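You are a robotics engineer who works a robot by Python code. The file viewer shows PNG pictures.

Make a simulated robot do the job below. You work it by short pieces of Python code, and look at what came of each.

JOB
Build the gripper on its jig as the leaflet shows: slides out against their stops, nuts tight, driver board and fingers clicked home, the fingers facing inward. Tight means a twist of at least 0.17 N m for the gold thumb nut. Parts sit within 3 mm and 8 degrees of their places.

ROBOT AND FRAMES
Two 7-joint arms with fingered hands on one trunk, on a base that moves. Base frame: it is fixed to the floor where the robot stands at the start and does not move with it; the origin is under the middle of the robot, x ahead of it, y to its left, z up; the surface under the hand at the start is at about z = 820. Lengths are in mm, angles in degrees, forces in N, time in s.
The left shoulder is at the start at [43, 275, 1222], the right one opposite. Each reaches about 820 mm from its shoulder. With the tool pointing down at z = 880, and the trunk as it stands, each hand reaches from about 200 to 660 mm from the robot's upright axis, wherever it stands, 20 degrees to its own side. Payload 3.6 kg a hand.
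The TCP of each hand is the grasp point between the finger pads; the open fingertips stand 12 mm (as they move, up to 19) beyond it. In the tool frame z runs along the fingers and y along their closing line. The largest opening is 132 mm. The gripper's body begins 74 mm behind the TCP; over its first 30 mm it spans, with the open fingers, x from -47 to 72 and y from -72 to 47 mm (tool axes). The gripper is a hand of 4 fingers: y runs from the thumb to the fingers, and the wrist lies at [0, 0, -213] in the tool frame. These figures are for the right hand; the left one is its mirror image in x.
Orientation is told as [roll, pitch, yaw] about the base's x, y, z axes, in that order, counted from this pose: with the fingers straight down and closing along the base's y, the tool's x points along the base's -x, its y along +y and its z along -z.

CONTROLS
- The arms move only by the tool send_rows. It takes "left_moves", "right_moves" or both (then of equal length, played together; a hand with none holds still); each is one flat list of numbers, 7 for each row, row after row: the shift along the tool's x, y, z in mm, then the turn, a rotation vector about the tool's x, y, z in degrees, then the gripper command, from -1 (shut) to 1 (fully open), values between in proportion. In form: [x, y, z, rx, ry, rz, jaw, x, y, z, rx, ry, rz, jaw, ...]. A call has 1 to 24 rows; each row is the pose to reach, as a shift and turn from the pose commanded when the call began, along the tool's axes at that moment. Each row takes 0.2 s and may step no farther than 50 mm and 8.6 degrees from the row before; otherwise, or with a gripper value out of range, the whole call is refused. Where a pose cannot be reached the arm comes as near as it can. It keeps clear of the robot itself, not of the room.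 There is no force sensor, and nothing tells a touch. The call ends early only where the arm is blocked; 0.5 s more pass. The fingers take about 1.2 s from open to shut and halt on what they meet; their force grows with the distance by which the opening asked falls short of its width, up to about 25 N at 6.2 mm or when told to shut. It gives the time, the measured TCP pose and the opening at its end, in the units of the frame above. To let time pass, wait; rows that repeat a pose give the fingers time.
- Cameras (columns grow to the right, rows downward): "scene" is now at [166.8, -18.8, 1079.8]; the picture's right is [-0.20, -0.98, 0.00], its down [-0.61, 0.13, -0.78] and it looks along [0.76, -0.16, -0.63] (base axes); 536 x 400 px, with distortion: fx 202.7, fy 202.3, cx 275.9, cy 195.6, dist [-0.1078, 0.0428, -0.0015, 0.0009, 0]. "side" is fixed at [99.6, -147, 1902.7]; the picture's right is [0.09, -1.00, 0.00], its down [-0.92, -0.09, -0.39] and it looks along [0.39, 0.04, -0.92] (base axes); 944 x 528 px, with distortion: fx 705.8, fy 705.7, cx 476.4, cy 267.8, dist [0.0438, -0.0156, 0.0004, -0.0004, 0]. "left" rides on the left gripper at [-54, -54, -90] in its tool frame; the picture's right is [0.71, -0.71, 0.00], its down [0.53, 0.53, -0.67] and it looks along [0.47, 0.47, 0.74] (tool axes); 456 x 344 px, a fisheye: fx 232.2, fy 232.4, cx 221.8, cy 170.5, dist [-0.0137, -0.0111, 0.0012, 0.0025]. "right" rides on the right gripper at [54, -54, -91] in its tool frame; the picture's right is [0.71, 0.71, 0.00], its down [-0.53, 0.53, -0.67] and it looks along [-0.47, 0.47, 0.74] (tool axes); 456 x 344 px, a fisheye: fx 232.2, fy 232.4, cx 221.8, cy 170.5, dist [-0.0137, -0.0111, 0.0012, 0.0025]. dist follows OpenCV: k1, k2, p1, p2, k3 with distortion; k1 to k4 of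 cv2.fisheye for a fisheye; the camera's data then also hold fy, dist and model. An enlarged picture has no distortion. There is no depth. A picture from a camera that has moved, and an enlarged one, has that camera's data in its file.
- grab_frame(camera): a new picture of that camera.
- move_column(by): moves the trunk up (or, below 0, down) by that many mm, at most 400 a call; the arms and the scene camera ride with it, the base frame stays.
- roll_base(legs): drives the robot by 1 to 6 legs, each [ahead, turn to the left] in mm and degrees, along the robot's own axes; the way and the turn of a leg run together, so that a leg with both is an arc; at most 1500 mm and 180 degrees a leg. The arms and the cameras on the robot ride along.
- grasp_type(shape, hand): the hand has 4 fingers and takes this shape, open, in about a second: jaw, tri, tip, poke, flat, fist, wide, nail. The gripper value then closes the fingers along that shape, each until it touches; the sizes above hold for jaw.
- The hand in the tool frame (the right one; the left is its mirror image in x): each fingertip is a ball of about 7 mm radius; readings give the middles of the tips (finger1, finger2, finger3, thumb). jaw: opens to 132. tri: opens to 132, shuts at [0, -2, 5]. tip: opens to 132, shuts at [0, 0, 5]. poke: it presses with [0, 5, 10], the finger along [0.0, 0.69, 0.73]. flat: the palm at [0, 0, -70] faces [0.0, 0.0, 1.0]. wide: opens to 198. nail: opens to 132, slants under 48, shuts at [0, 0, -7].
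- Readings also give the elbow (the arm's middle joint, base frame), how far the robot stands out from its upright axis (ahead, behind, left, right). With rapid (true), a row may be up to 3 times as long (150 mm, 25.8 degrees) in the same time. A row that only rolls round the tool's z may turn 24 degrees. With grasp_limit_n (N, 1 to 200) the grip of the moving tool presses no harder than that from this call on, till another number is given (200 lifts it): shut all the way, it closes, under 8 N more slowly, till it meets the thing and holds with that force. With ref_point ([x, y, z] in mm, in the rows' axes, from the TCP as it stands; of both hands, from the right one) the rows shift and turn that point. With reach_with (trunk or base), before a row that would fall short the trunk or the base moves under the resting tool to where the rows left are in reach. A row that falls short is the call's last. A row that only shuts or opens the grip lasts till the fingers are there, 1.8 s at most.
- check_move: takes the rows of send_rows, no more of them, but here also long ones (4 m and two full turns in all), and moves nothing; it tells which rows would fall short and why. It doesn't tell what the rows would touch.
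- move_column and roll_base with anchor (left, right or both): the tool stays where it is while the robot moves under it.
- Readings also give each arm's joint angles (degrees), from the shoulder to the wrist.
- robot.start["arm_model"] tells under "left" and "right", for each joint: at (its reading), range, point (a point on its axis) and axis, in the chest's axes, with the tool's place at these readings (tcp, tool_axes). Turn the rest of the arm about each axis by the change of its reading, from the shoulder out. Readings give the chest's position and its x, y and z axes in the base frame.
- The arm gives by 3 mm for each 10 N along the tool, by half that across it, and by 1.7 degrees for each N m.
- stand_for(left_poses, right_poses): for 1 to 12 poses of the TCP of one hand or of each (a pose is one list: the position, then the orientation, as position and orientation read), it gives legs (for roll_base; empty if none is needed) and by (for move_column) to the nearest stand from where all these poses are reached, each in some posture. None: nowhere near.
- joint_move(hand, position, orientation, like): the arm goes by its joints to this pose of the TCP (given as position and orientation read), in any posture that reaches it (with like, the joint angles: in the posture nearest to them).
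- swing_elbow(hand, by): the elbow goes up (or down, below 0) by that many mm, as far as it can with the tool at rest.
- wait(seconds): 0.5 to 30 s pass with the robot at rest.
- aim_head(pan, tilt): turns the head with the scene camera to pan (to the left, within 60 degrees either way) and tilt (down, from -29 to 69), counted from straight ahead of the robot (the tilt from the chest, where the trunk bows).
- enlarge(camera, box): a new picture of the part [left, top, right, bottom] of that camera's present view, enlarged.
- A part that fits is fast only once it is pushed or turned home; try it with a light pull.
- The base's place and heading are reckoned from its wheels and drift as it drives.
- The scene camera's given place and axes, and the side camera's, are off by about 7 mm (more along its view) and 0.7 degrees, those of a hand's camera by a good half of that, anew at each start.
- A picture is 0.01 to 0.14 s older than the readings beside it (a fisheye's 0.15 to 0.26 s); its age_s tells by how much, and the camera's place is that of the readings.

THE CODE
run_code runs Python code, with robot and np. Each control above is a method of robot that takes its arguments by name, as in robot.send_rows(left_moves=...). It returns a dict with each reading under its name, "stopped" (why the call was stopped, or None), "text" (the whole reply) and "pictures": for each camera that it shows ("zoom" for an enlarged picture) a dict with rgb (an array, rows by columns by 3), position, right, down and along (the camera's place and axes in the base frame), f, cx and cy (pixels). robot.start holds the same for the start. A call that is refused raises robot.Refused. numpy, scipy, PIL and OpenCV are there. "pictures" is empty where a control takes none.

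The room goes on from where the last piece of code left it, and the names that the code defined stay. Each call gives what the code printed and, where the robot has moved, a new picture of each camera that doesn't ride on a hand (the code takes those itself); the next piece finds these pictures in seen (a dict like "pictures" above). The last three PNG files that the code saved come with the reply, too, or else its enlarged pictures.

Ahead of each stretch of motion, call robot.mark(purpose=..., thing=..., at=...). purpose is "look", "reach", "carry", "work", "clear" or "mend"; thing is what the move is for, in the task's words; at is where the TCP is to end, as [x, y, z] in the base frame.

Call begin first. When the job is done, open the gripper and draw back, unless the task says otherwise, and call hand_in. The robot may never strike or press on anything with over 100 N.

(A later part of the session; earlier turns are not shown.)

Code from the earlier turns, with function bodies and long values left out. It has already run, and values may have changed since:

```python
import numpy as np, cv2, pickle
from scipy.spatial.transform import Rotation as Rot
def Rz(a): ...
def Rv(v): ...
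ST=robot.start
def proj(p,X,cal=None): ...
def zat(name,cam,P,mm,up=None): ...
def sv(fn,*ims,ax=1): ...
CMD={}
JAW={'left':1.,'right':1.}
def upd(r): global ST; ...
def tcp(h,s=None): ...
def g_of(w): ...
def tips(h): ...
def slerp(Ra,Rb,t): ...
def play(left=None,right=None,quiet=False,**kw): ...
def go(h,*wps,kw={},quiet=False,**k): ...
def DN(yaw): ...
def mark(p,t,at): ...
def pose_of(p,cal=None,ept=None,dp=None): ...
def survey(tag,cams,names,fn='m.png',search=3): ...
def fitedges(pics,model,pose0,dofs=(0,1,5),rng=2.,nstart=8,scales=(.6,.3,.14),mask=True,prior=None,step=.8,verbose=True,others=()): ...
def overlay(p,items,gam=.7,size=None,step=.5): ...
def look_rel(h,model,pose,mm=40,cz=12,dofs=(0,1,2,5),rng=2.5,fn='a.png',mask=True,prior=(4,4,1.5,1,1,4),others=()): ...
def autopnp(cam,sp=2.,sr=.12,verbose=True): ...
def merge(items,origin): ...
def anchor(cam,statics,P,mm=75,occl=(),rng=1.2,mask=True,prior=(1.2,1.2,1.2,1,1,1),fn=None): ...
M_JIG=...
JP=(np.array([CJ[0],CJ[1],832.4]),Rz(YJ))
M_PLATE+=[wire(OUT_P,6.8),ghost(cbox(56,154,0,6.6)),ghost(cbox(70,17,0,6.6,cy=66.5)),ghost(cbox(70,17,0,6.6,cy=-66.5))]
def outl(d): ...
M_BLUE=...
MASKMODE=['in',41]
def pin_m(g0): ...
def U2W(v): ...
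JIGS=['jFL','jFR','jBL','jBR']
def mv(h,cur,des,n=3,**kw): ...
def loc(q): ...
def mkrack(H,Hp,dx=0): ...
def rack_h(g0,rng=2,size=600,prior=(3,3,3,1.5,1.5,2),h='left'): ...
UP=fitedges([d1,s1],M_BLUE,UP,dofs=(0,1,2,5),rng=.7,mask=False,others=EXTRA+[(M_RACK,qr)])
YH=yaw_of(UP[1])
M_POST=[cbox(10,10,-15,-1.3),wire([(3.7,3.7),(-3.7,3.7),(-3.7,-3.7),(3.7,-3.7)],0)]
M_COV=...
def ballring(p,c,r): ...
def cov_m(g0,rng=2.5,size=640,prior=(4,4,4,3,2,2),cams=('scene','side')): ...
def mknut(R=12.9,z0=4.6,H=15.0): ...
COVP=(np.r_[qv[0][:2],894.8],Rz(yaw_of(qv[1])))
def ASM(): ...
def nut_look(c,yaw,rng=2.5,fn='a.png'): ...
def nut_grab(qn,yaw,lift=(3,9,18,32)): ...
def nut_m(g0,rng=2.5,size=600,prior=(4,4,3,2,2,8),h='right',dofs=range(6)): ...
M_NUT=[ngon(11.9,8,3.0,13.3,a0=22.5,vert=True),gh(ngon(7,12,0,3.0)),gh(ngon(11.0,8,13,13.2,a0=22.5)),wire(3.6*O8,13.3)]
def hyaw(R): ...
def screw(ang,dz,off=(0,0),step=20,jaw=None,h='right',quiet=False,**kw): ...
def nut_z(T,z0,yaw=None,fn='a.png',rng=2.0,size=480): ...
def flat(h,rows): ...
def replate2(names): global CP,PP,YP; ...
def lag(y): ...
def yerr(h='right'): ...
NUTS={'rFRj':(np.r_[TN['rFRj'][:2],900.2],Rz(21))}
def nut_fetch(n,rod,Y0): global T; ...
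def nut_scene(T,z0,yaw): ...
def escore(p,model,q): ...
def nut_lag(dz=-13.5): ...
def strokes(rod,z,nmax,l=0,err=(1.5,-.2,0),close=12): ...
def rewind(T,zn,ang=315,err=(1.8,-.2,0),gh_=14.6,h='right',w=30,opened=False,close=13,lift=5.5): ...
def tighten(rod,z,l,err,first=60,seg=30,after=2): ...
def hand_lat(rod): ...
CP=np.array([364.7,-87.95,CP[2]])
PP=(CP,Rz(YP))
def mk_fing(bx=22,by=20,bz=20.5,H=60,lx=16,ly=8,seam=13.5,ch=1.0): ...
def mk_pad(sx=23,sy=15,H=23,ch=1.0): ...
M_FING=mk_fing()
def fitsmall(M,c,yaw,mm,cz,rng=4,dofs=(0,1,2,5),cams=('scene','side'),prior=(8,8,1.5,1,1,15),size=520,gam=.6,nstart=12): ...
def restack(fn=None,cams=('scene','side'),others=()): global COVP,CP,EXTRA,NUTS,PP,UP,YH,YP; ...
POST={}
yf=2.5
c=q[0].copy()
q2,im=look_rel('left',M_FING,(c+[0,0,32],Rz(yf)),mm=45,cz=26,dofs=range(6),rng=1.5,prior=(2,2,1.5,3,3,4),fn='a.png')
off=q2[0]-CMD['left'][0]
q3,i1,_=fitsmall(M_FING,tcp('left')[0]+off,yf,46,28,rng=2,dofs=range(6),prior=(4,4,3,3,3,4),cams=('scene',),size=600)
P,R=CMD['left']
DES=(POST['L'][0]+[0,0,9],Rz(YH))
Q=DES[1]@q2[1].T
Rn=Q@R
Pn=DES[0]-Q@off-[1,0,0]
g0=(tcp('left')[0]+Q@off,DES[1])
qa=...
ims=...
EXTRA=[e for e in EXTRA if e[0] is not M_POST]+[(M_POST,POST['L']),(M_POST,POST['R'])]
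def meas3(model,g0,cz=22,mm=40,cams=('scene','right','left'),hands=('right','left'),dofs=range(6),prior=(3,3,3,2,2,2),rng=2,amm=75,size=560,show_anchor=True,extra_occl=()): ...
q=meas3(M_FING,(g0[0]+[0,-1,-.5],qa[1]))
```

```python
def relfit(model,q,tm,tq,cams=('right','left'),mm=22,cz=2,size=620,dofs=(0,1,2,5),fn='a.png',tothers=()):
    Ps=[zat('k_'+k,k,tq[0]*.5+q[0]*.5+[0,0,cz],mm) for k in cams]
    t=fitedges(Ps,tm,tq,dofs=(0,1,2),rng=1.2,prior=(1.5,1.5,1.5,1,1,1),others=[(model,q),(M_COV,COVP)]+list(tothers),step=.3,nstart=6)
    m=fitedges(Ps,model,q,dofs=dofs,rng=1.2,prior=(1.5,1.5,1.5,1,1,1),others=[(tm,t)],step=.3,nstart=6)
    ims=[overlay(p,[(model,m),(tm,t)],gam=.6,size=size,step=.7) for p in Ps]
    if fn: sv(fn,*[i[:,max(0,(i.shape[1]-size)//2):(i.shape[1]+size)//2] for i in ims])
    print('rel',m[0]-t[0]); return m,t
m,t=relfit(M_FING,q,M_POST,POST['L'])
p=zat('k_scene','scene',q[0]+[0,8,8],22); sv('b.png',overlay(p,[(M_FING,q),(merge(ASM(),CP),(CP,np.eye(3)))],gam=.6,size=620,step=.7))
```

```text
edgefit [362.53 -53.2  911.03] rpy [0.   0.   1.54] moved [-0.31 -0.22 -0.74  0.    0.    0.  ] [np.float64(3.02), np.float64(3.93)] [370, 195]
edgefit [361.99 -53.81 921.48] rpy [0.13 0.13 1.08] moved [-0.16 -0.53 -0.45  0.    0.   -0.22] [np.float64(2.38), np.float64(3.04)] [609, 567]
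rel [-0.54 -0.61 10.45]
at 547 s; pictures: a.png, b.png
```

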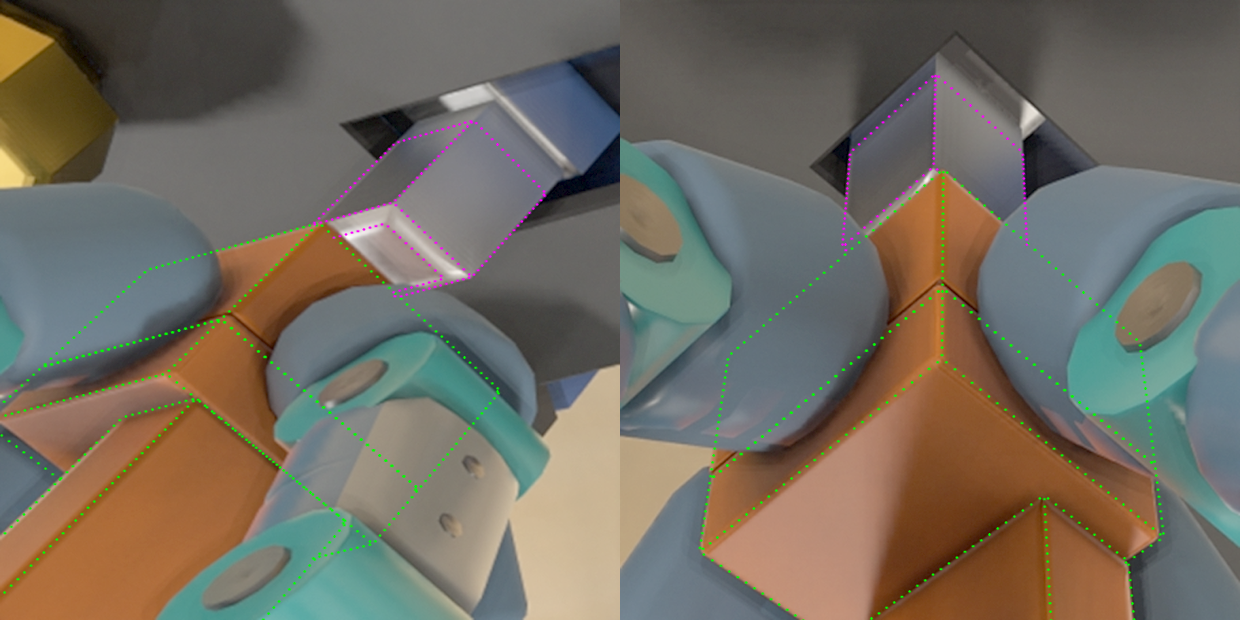

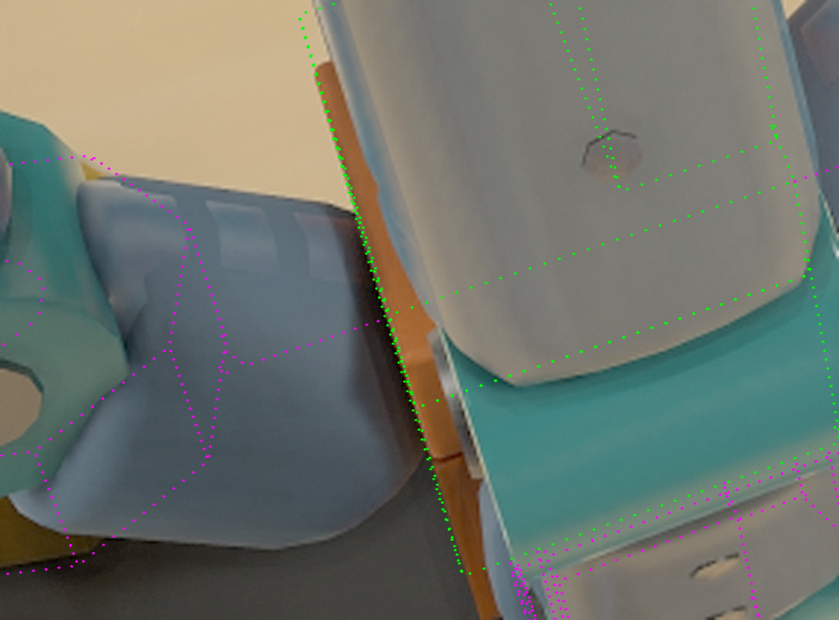

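```python
Pt,Rt=tcp('left'); tp=tips('left')@Rt.T+Pt; print(tp)
out=[]
for k in ('scene','right'):
    p=zat('k_'+k,k,np.array([363,-60,918.]),58); im=overlay(p,[(M_FING,q),(merge(ASM(),CP),(CP,np.eye(3)))],gam=.6,size=800,step=1).copy(); s=800/p['rgb'].shape[0]; o,_=pose_of(p); print(k,o)
    for t_ in tp:
        uv=proj(p,t_[None])[0]*s; rr=7*p['f']*s/np.linalg.norm(t_-o); cv2.circle(im,tuple(np.int32(uv)),int(rr),(255,255,0),1)
    out.append(im[:,max(0,(im.shape[1]-900)//2):(im.shape[1]+900)//2])
sv('a.png',*out)
```

```text
[[360.66 -39.54 932.15]
 [346.72 -53.04 932.17]
 [361.96 -66.59 933.64]
 [374.85 -52.94 932.45]]
scene [ 213.15  -45.15 1093.6 ]
right [ 447.38 -253.3  1073.16]
at 547 s; pictures: a.png
```

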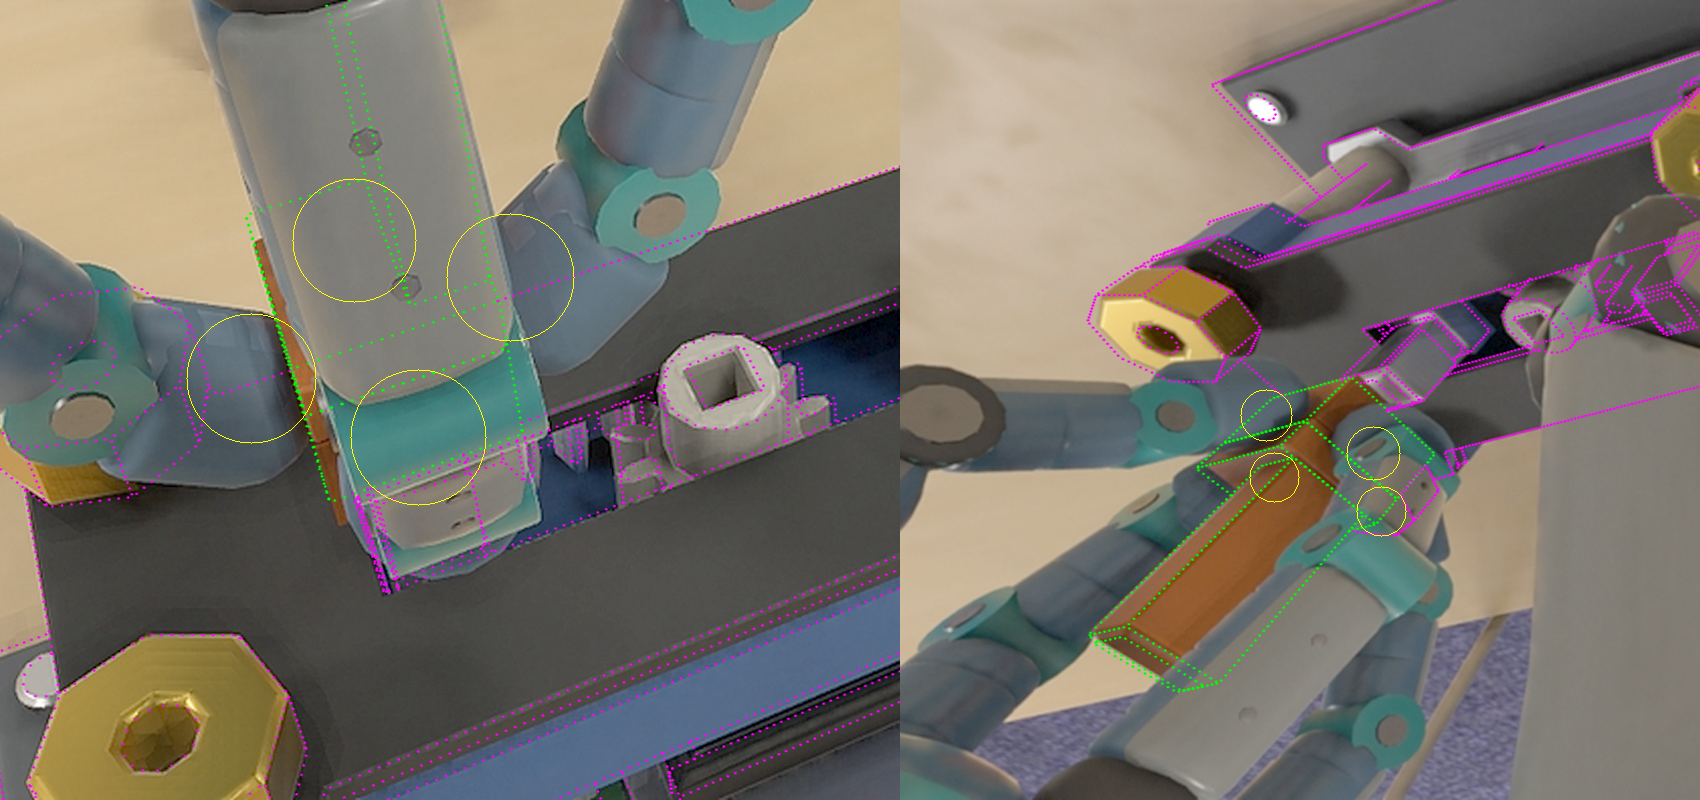

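```python
r=robot.wait(seconds=.5); upd(r) if False else None
print(r['t'],r['left_position'],ST['left_position'])
Ps=[zat('k_'+k,k,q[0]+[0,3,10],24) for k in ('scene','right','left')]
print([p.get('age_s') for p in Ps])
ims=[overlay(p,[(M_FING,q),(M_POST,POST['L'])],gam=.6,size=620,step=.9) for p in Ps]
sv('a.png',*[i[:,max(0,(i.shape[1]-620)//2):(i.shape[1]+620)//2] for i in ims])
```

```text
547.1 [361.5, -53.0, 937.3] [361.3, -53.0, 937.2]
[0.026, 0.211, 0.226]
at 547 s; pictures: scene, side, a.png
```

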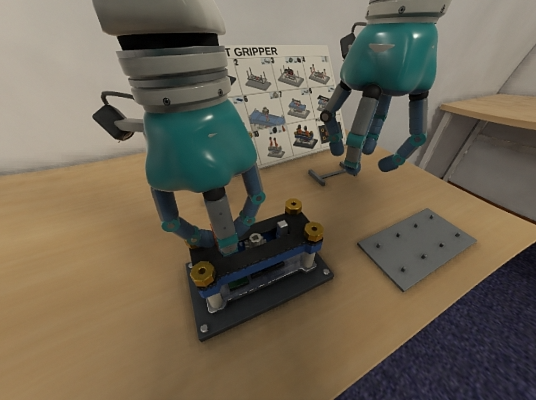

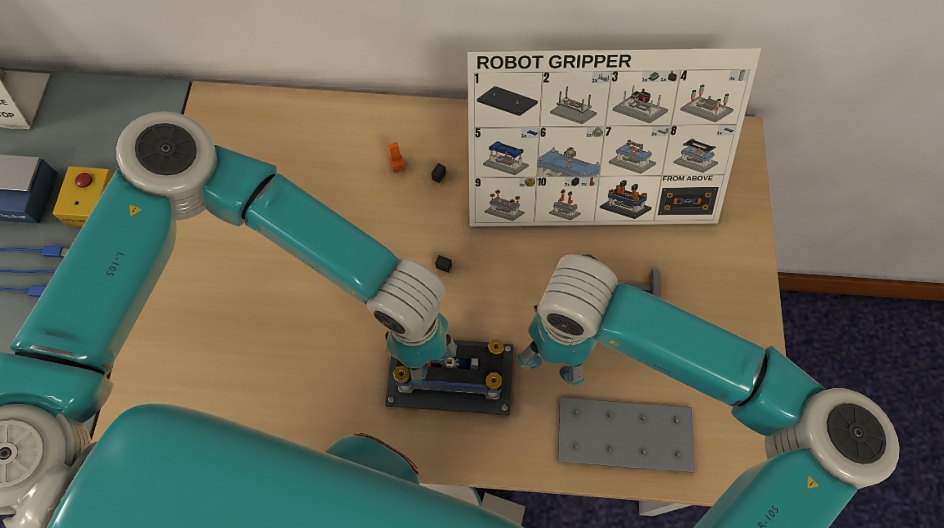

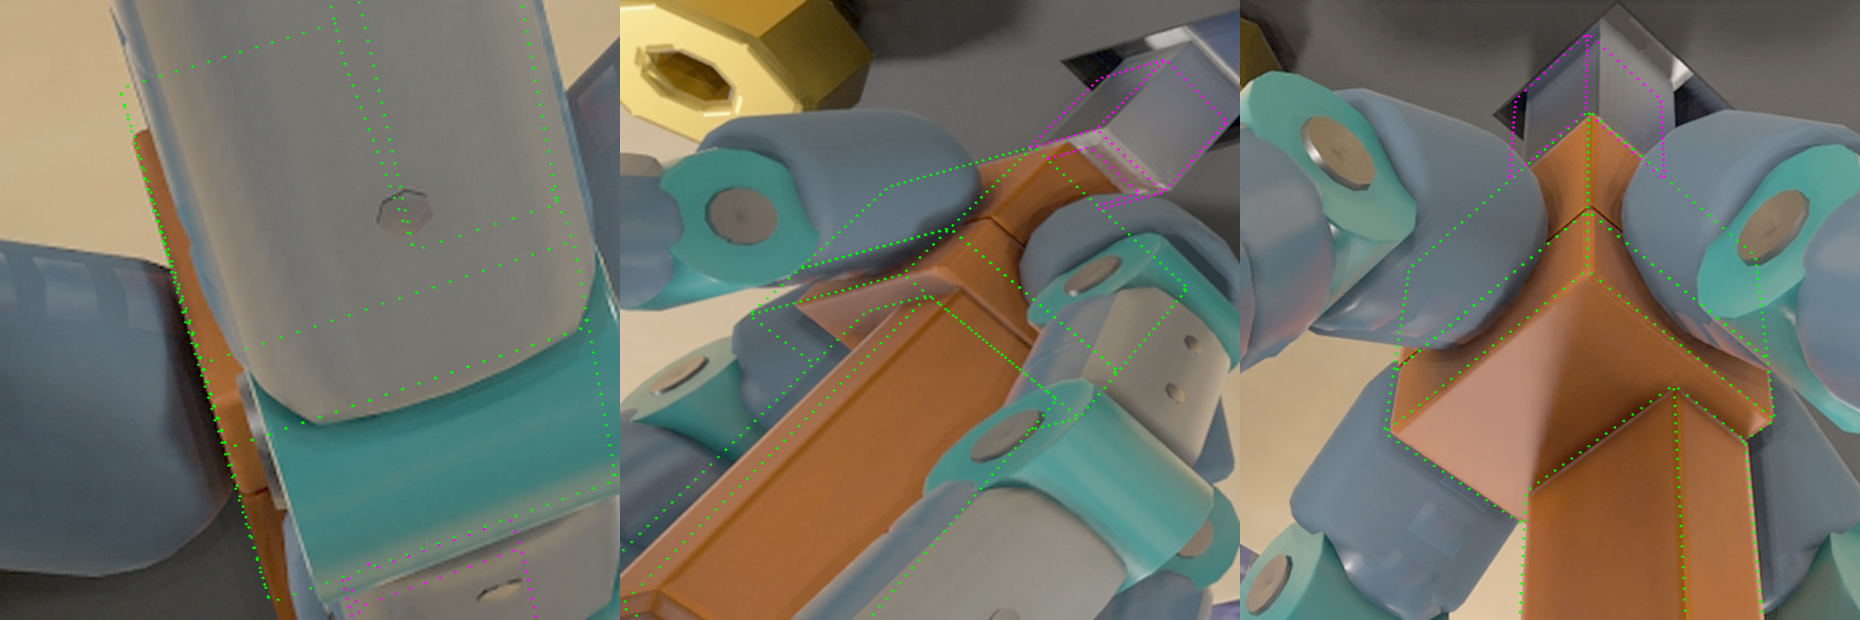

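```python
q=meas3(M_FING,(q[0]+[-1.8,-.3,-1.6],q[1]),show_anchor=False); print(q[0]-POST['L'][0])
m,t=relfit(M_FING,q,M_POST,POST['L'],fn='b.png')
```

```text
anchor right shift [0.05 0.17 0.01] ('true-cmd', array([ 1.13,  1.03, -3.44]))
anchor left shift [-1.71  0.11 -2.5 ] ('true-cmd', array([-0.88, -0.2 , -0.58]))
edgefit [360.55 -53.23 919.72] rpy [-0.27  0.52  1.46] moved [ 0.2   0.34 -0.61 -0.42  0.38  0.16] [np.float64(2.61), np.float64(2.27), np.float64(3.2)] [705, 668, 730]
[-2.3  -0.25  7.96]
edgefit [362.49 -53.2  911.03] rpy [0.   0.   1.54] moved [-0.35 -0.22 -0.73  0.    0.    0.  ] [np.float64(2.9), np.float64(3.55)] [344, 183]
edgefit [360.3  -53.66 919.27] rpy [-0.27  0.52  2.3 ] moved [-0.25 -0.43 -0.46  0.    0.    0.84] [np.float64(2.52), np.float64(3.06)] [622, 565]
rel [-2.2  -0.46  8.23]
at 547 s; pictures: a.png, b.png
```

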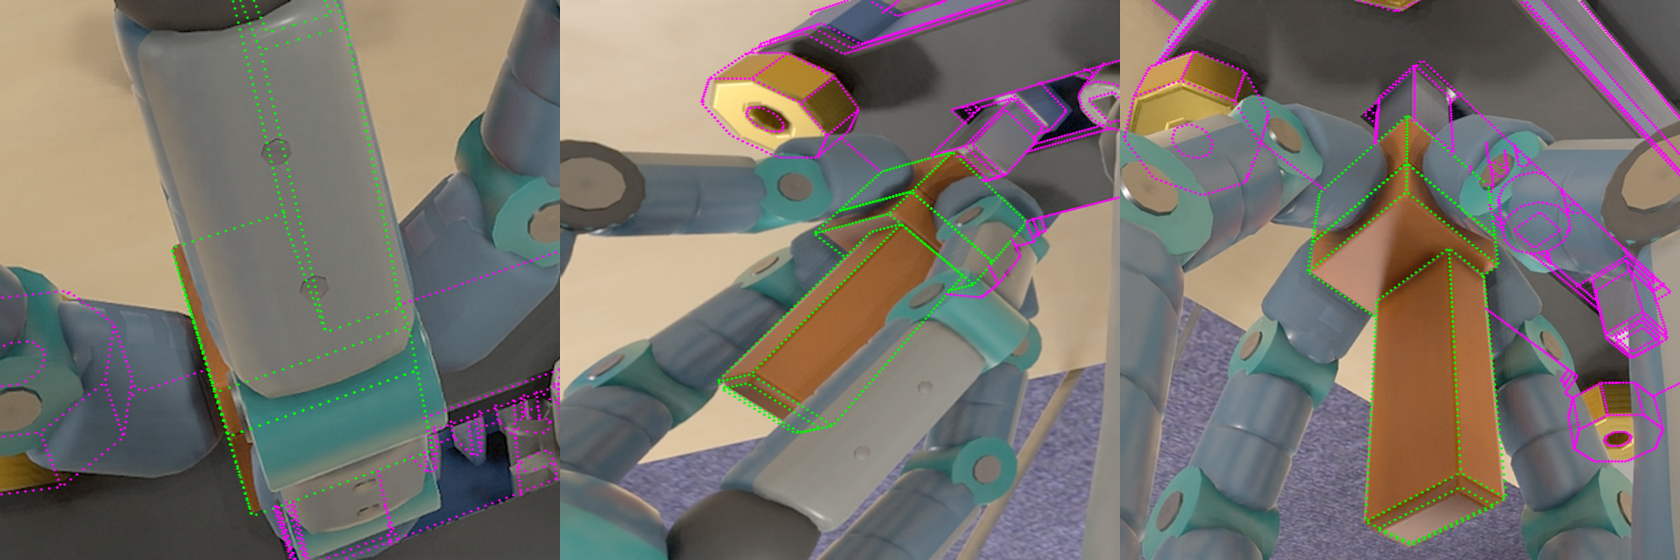

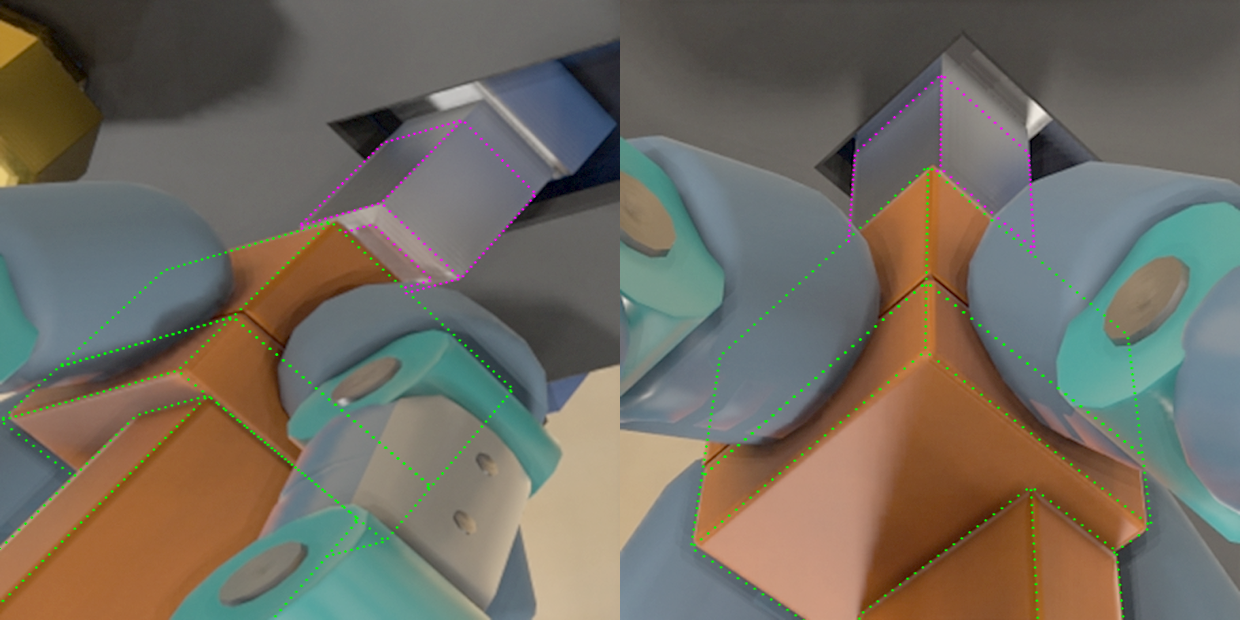

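```python
def settle(): 
    r=robot.wait(seconds=.5); ST.update({k:v for k,v in r.items() if k!='pictures'})
P,R=CMD['left']
go('left',(P+[2.1,.45,-6],R),n=3,quiet=True); settle()
q=meas3(M_FING,(q[0]+[2.1,.45,-6],q[1]),show_anchor=False); print(q[0]-POST['L'][0],CMD['left'][0],tcp('left')[0])
m,t=relfit(M_FING,q,M_POST,POST['L'],fn='b.png')
```

```text
anchor right shift [-1.49  1.2  -2.07] ('true-cmd', array([ 1.01,  1.15, -3.9 ]))
anchor left shift [-1.15  0.1  -1.15] ('true-cmd', array([-1.14, -0.77, -1.13]))
edgefit [362.32 -53.31 913.12] rpy [-0.23  1.03  1.48] moved [-0.32 -0.53 -0.6   0.04  0.51  0.02] [np.float64(2.6), np.float64(1.95), np.float64(3.19)] [717, 600, 704]
[-0.52 -0.33  1.36] [363.77 -52.86 930.5 ] [364.9 -52.3 930.4]
edgefit [362.61 -53.46 907.41] rpy [0.   0.   1.54] moved [-0.23 -0.48 -4.35  0.    0.    0.  ] [np.float64(4.16), np.float64(2.84)] [146, 81]
edgefit [362.31 -53.72 912.64] rpy [-0.23  1.03  1.86] moved [-0.01 -0.41 -0.48  0.    0.    0.38] [np.float64(2.59), np.float64(2.93)] [646, 596]
rel [-0.3  -0.26  5.23]
at 549 s; pictures: scene, side, a.png, b.png
```

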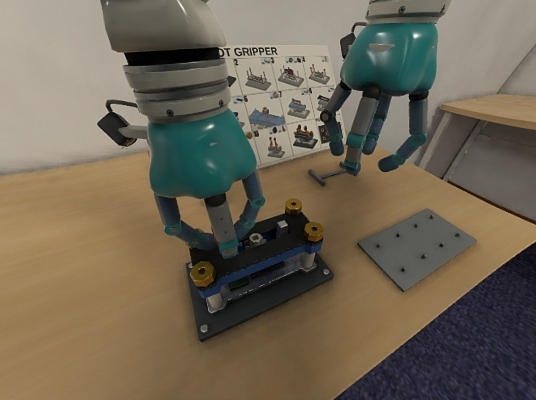

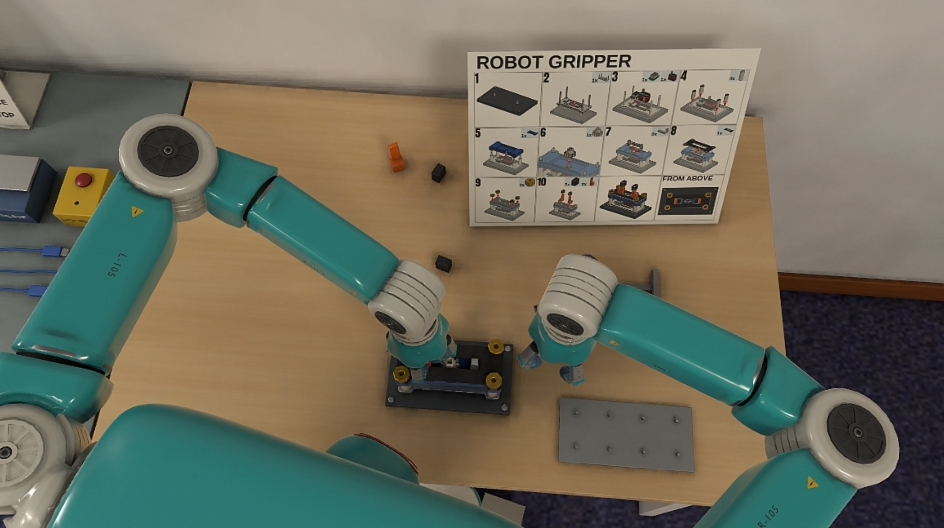

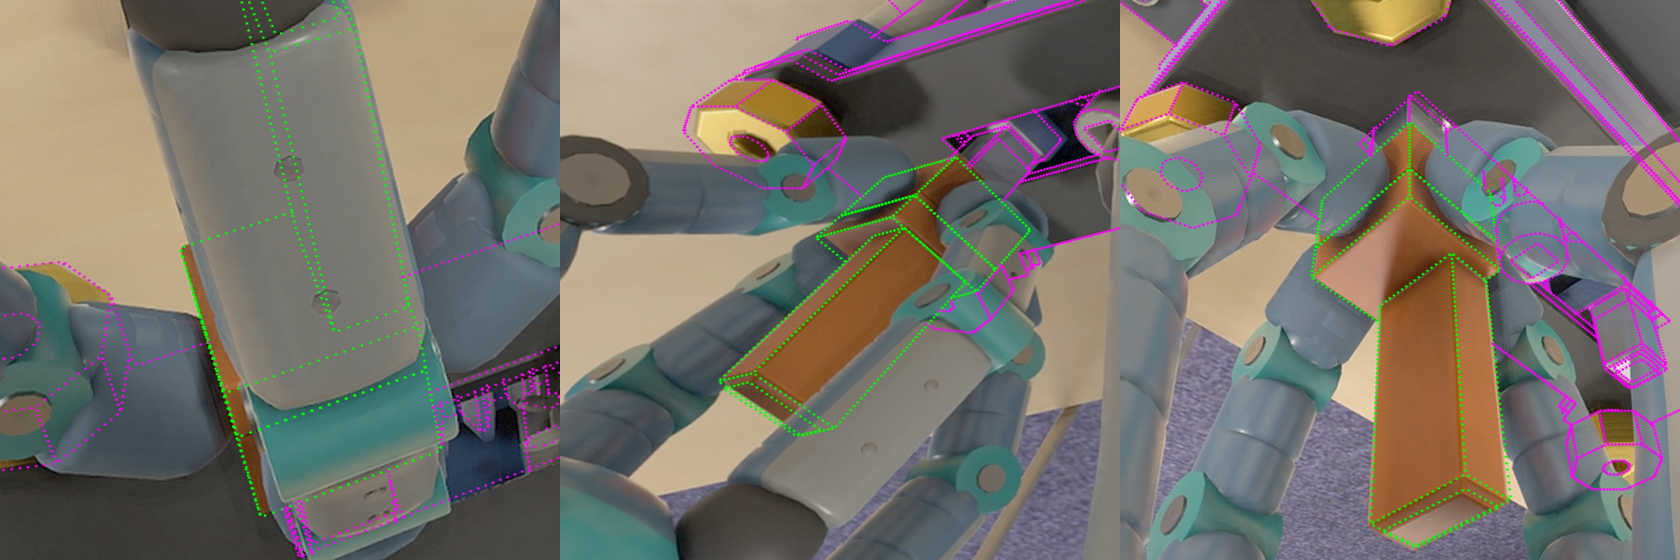

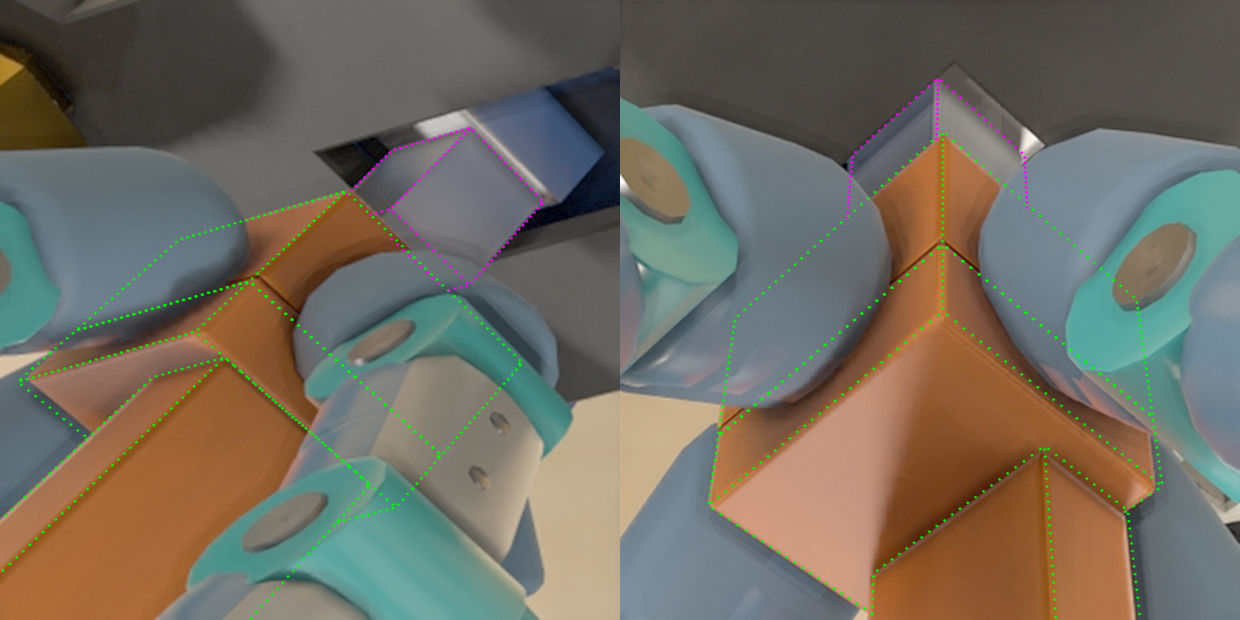

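```python
P,R=CMD['left']; mark('work','finger',POST['L'][0]+[0,0,4])
play(left=[(P+[.3,.35,-2],R,JAW['left']),(P+[.3,.4,-5],R,JAW['left']),(P+[.3,.4,-8],R,JAW['left'])],quiet=True); settle()
q=meas3(M_FING,(q[0]+[.3,.35,-7.5],q[1]),show_anchor=False); print(q[0]-POST['L'][0],CMD['left'][0],tcp('left')[0],ST['left_grip_width'])
```

```text
anchor right shift [-1.46  1.11 -2.  ] ('true-cmd', array([ 1.04,  1.05, -3.82]))
anchor left shift [-1.11 -0.81 -0.53] ('true-cmd', array([-1.31, -0.22, -2.15]))
edgefit [363.53 -53.63 904.43] rpy [-2.06 -2.44  2.76] moved [ 0.9  -0.67 -1.19 -1.71 -3.53  1.25] [np.float64(2.59), np.float64(2.02), np.float64(1.89)] [686, 537, 617]
[ 0.68 -0.65 -7.34] [364.07 -52.46 922.5 ] [364.6 -52.3 921.5] 18.3
at 550 s; pictures: scene, side, a.png
```

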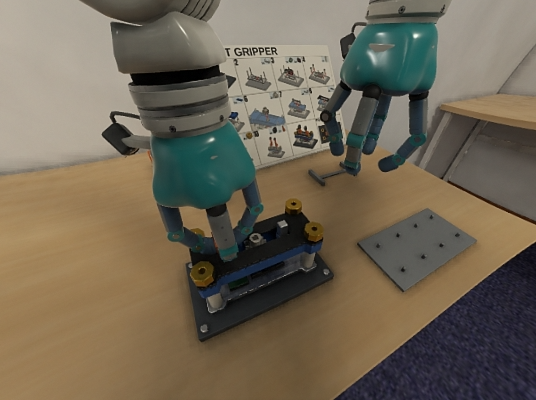

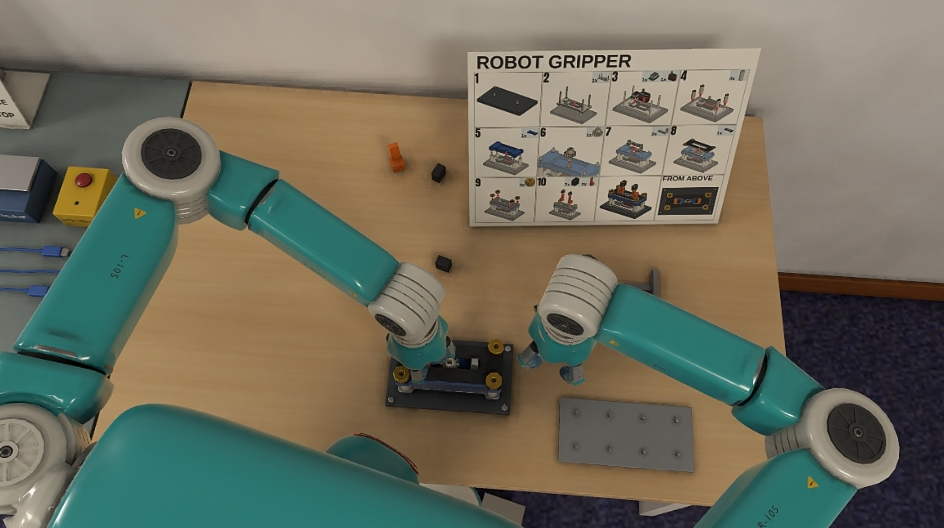

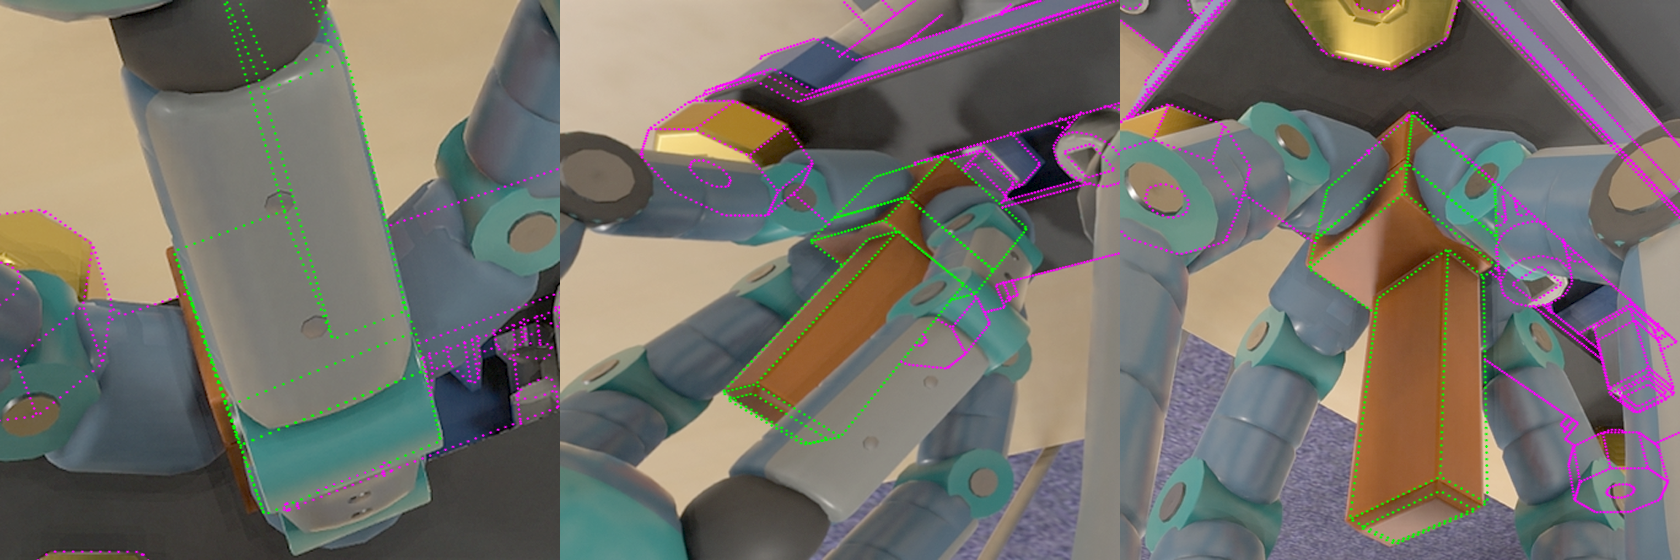

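```python
P,R=CMD['left']
play(left=[(P+[0,0,-3],R,-1),(P+[0,0,-6],R,-1),(P+[0,0,-8.5],R,-1)],quiet=True); settle()
q=meas3(M_FING,(np.r_[POST['L'][0][:2],898.5],Rz(YH)),show_anchor=False,rng=2.5); print(q[0]-POST['L'][0],CMD['left'][0],tcp('left')[0],ST['left_grip_width'],tips('left').round(1).tolist())
```

```text
anchor right shift [-1.38  2.11 -2.42] ('true-cmd', array([ 0.28,  1.5 , -4.06]))
anchor left shift [-1.54 -0.78 -1.21] ('true-cmd', array([-1.62, -1.39,  1.55]))
edgefit [363.55 -55.47 900.01] rpy [-2.17 -2.79  2.44] moved [ 0.71 -2.49  1.51 -2.07 -2.87  0.85] [np.float64(2.29), np.float64(1.86), np.float64(1.85)] [707, 534, 605]
[  0.71  -2.49 -11.76] [364.07 -52.46 914.  ] [363.4 -53.3 917.4] 18.2 [[-10.4, 0.3, 2.9], [-0.3, 12.3, 3.1], [10.7, -0.6, 3.2], [0.4, -11.5, 2.6]]
at 551 s; pictures: scene, side, a.png
```

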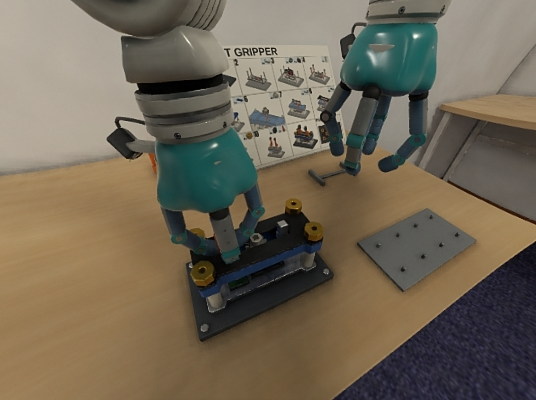

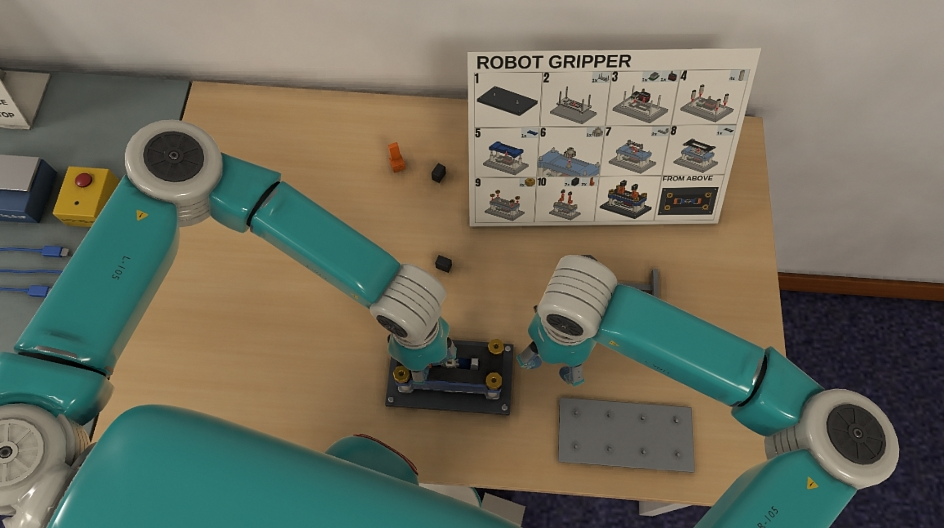

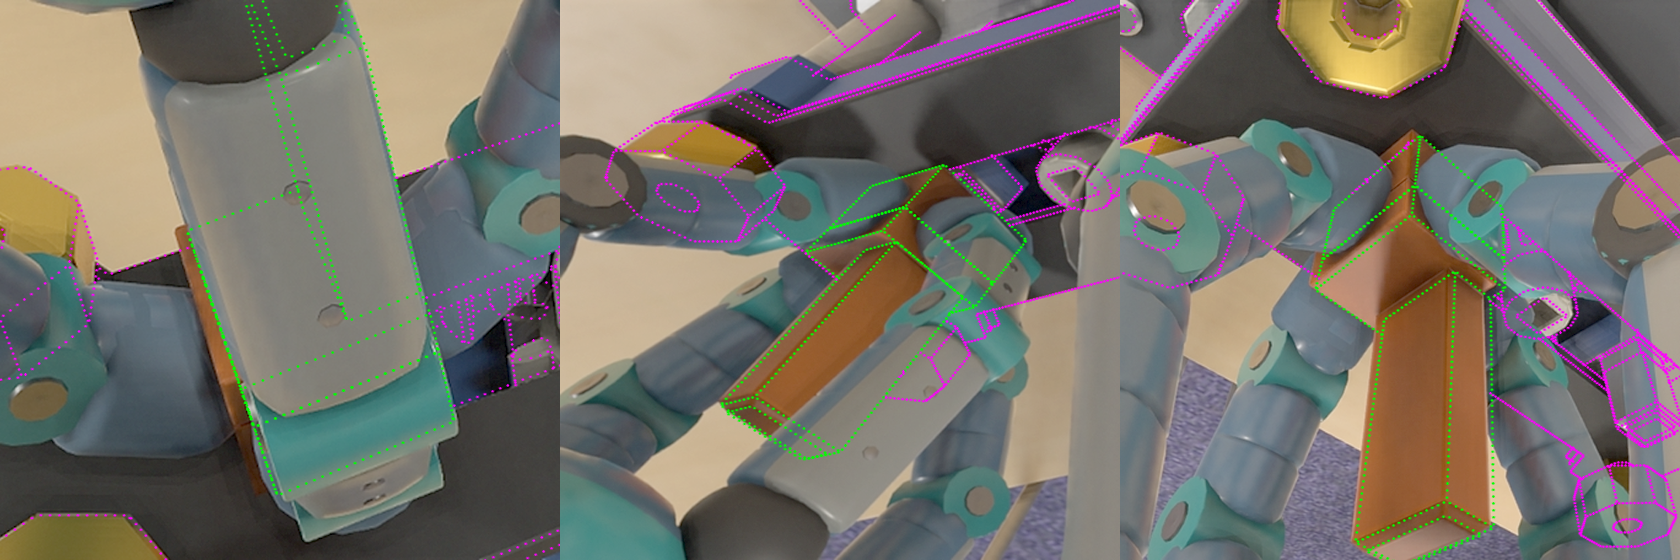

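```python
def bestfit(Ps,model,starts,dofs=range(6),prior=(3,3,3,3,3,3),others=None,rng=1.2):
    best=None
    for g in starts:
        q=fitedges(Ps,model,g,dofs=dofs,rng=rng,prior=prior,others=ASM() if others is None else others,step=.6,nstart=3,verbose=False); s=sum(escore(p,model,q) for p in Ps)
        if best is None or s>best[0]: best=(s,q)
    q=best[1]; print('best',round(best[0],2),q[0].round(2),Rot.from_matrix(q[1]).as_euler('xyz',degrees=True).round(1)); return q
c=POST['L'][0]
Ps=[zat('k_'+k,k,np.r_[c[:2],925],38) for k in ('right','left')]
q=bestfit(Ps,M_FING,[(np.r_[c[0],c[1]+dy,zz],Rv([rx,ry,0])@Rz(YH)) for dy in (0,-1.2) for zz in (898.5,900.5) for rx,ry in ((0,0),(-1.5,-1.5),(0,-2))])
Ps.append(zat('k_scene','scene',np.r_[c[:2],915],38))
sv('a.png',*[overlay(p,[(M_FING,q),(merge(ASM(),CP),(CP,np.eye(3)))],gam=.6,size=640,step=.9)[:,110:750] for p in Ps])
```

```text
best 9.52 [363.2  -53.82 899.71] [-1.4 -2.1  1.9]
at 551 s; pictures: a.png
```

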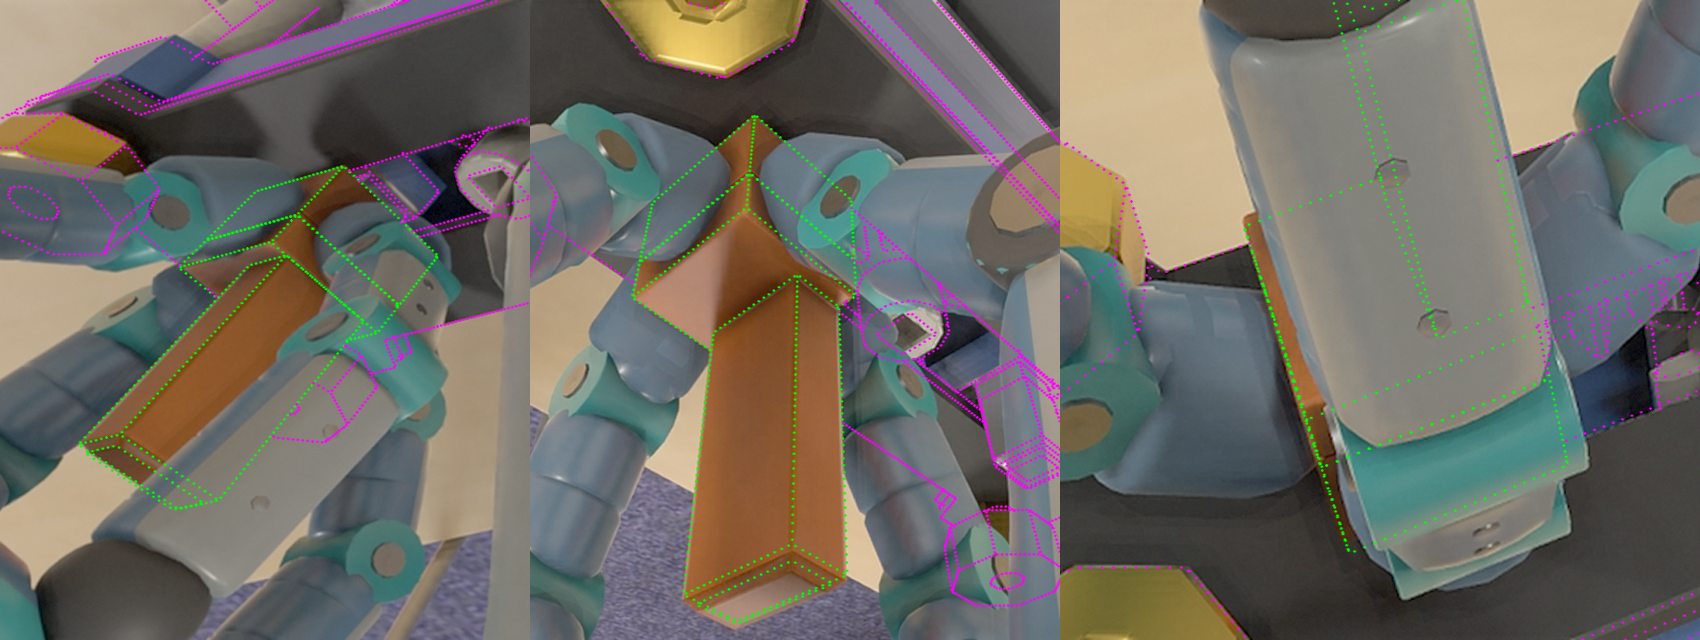

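```python
def snap(cam,P,mm): return zat('sn_'+cam,cam,P,mm)
cA=np.r_[c[:2],903]+[8,-8,0]; cB=np.r_[c[:2],958]+[0,-6,0]
a0=[snap('right',cA,16),snap('right',cB,16)]
P,R=CMD['left']; play(left=[(P+[0,.3,-2],R,-1),(P+[0,.5,-4.2],R,-1)],quiet=True); settle()
print(CMD['left'][0],tcp('left')[0],ST['left_grip_width'],tips('left').round(1).tolist())
a1=[snap('right',cA,16),snap('right',cB,16)]
f=lambda p:overlay(p,[(M_FING,q),(M_COV,COVP)],gam=.6,size=440,step=.9)
sv('a.png',f(a0[0]),f(a1[0])); sv('b.png',f(a0[1]),f(a1[1]))
```

```text
[364.07 -51.96 909.8 ] [363.3 -53.2 917.3] 18.2 [[-10.4, 0.3, 2.9], [-0.3, 12.3, 3.1], [10.7, -0.6, 3.2], [0.4, -11.5, 2.6]]
at 553 s; pictures: scene, side, a.png, b.png
```

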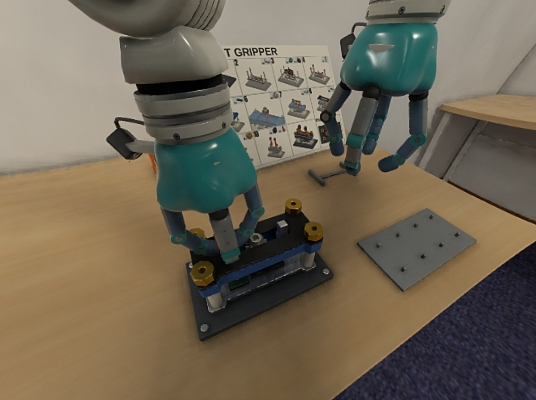

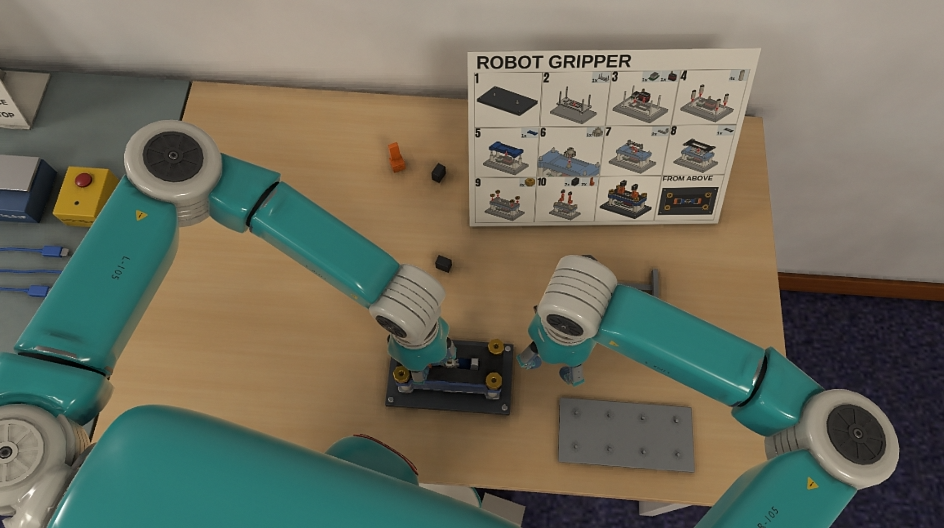

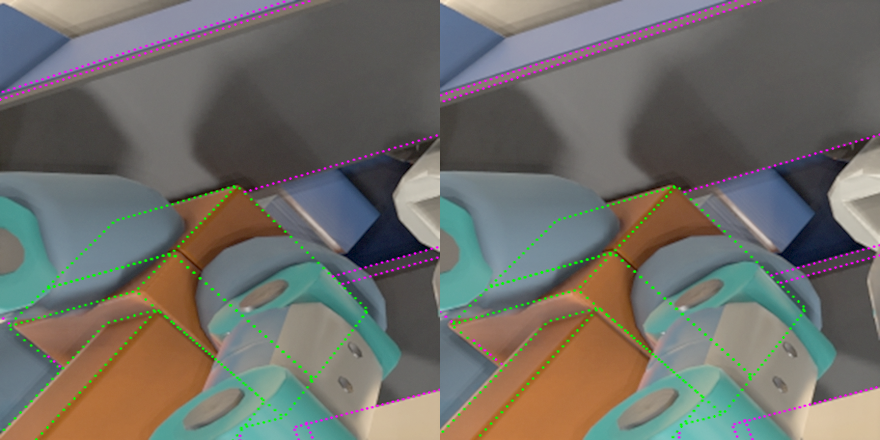

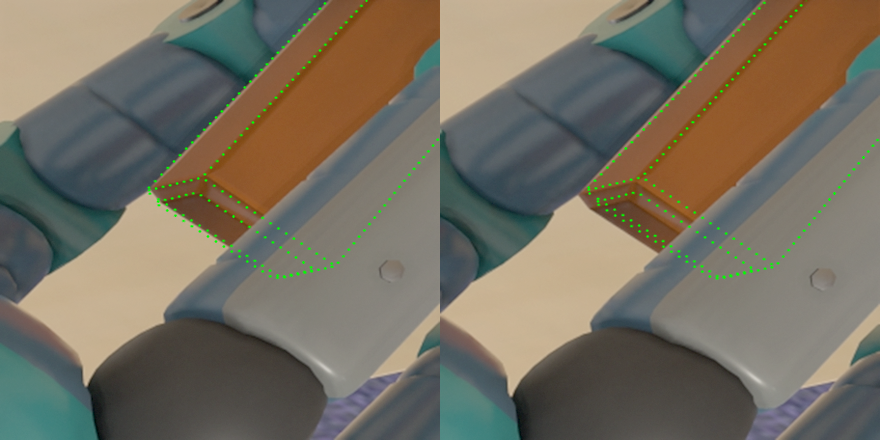

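```python
P,R=CMD['left']; print(P)
play(left=[(P+[0,.3,4],R,-1),(P+[-.3,.8,8],R,-1),(P+[-.5,.8,10.8],R,-1)],quiet=True); settle()
print(CMD['left'][0],tcp('left')[0],ST['left_grip_width'],tips('left').round(1).tolist())
a2=[snap('right',cA,16),snap('right',cB,16)]
f=lambda p:overlay(p,[],gam=.6,size=440,step=.9)
sv('a.png',f(a1[0]),f(a2[0]))
MASKMODE[:]=['all',0]
survey('s',['scene'],JIGS,search=1.5,fn=None); autopnp('scene')
STK=merge([(M_PLATE,PP),(M_BLUE,UP),(M_COV,COVP)]+[(M_NUT,NUTS[k]) for k in NUTS],CP)
Ps=[zat('k_'+k,k,CP+[0,0,40],105) for k in ('scene','side')]
qs=fitedges(Ps,STK,(CP,np.eye(3)),dofs=range(6),rng=2.5,prior=(3,3,3,3,3,3),others=[(M_JIG,JP)],step=1,nstart=4)
sv('b.png',overlay(Ps[0],[(STK,(CP,np.eye(3))),(M_JIG,JP)],gam=.6,size=900,step=1.5))
```

```text
[364.07 -51.96 909.8 ]
[363.57 -51.16 920.6 ] [364.  -50.2 918.3] 18.2 [[-10.4, 0.3, 2.9], [-0.3, 12.3, 3.1], [10.7, -0.6, 3.2], [0.4, -11.5, 2.6]]
pnp scene dp [ 0.1  -0.01 -0.17 -0.01  0.   -0.04] +- [0.23 0.25 0.24] used {'jFL': 1.9, 'jFR': 0.6, 'jBL': 2.3, 'jBR': 0.3}
edgefit [364.55 -87.39 832.58] rpy [-0.05 -0.25 -0.06] moved [ 0.56  1.12 -0.07 -0.05 -0.25 -0.06] [np.float64(3.31), np.float64(3.01)] [1681, 1979]
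at 554 s; pictures: scene, side, a.png, b.png
```

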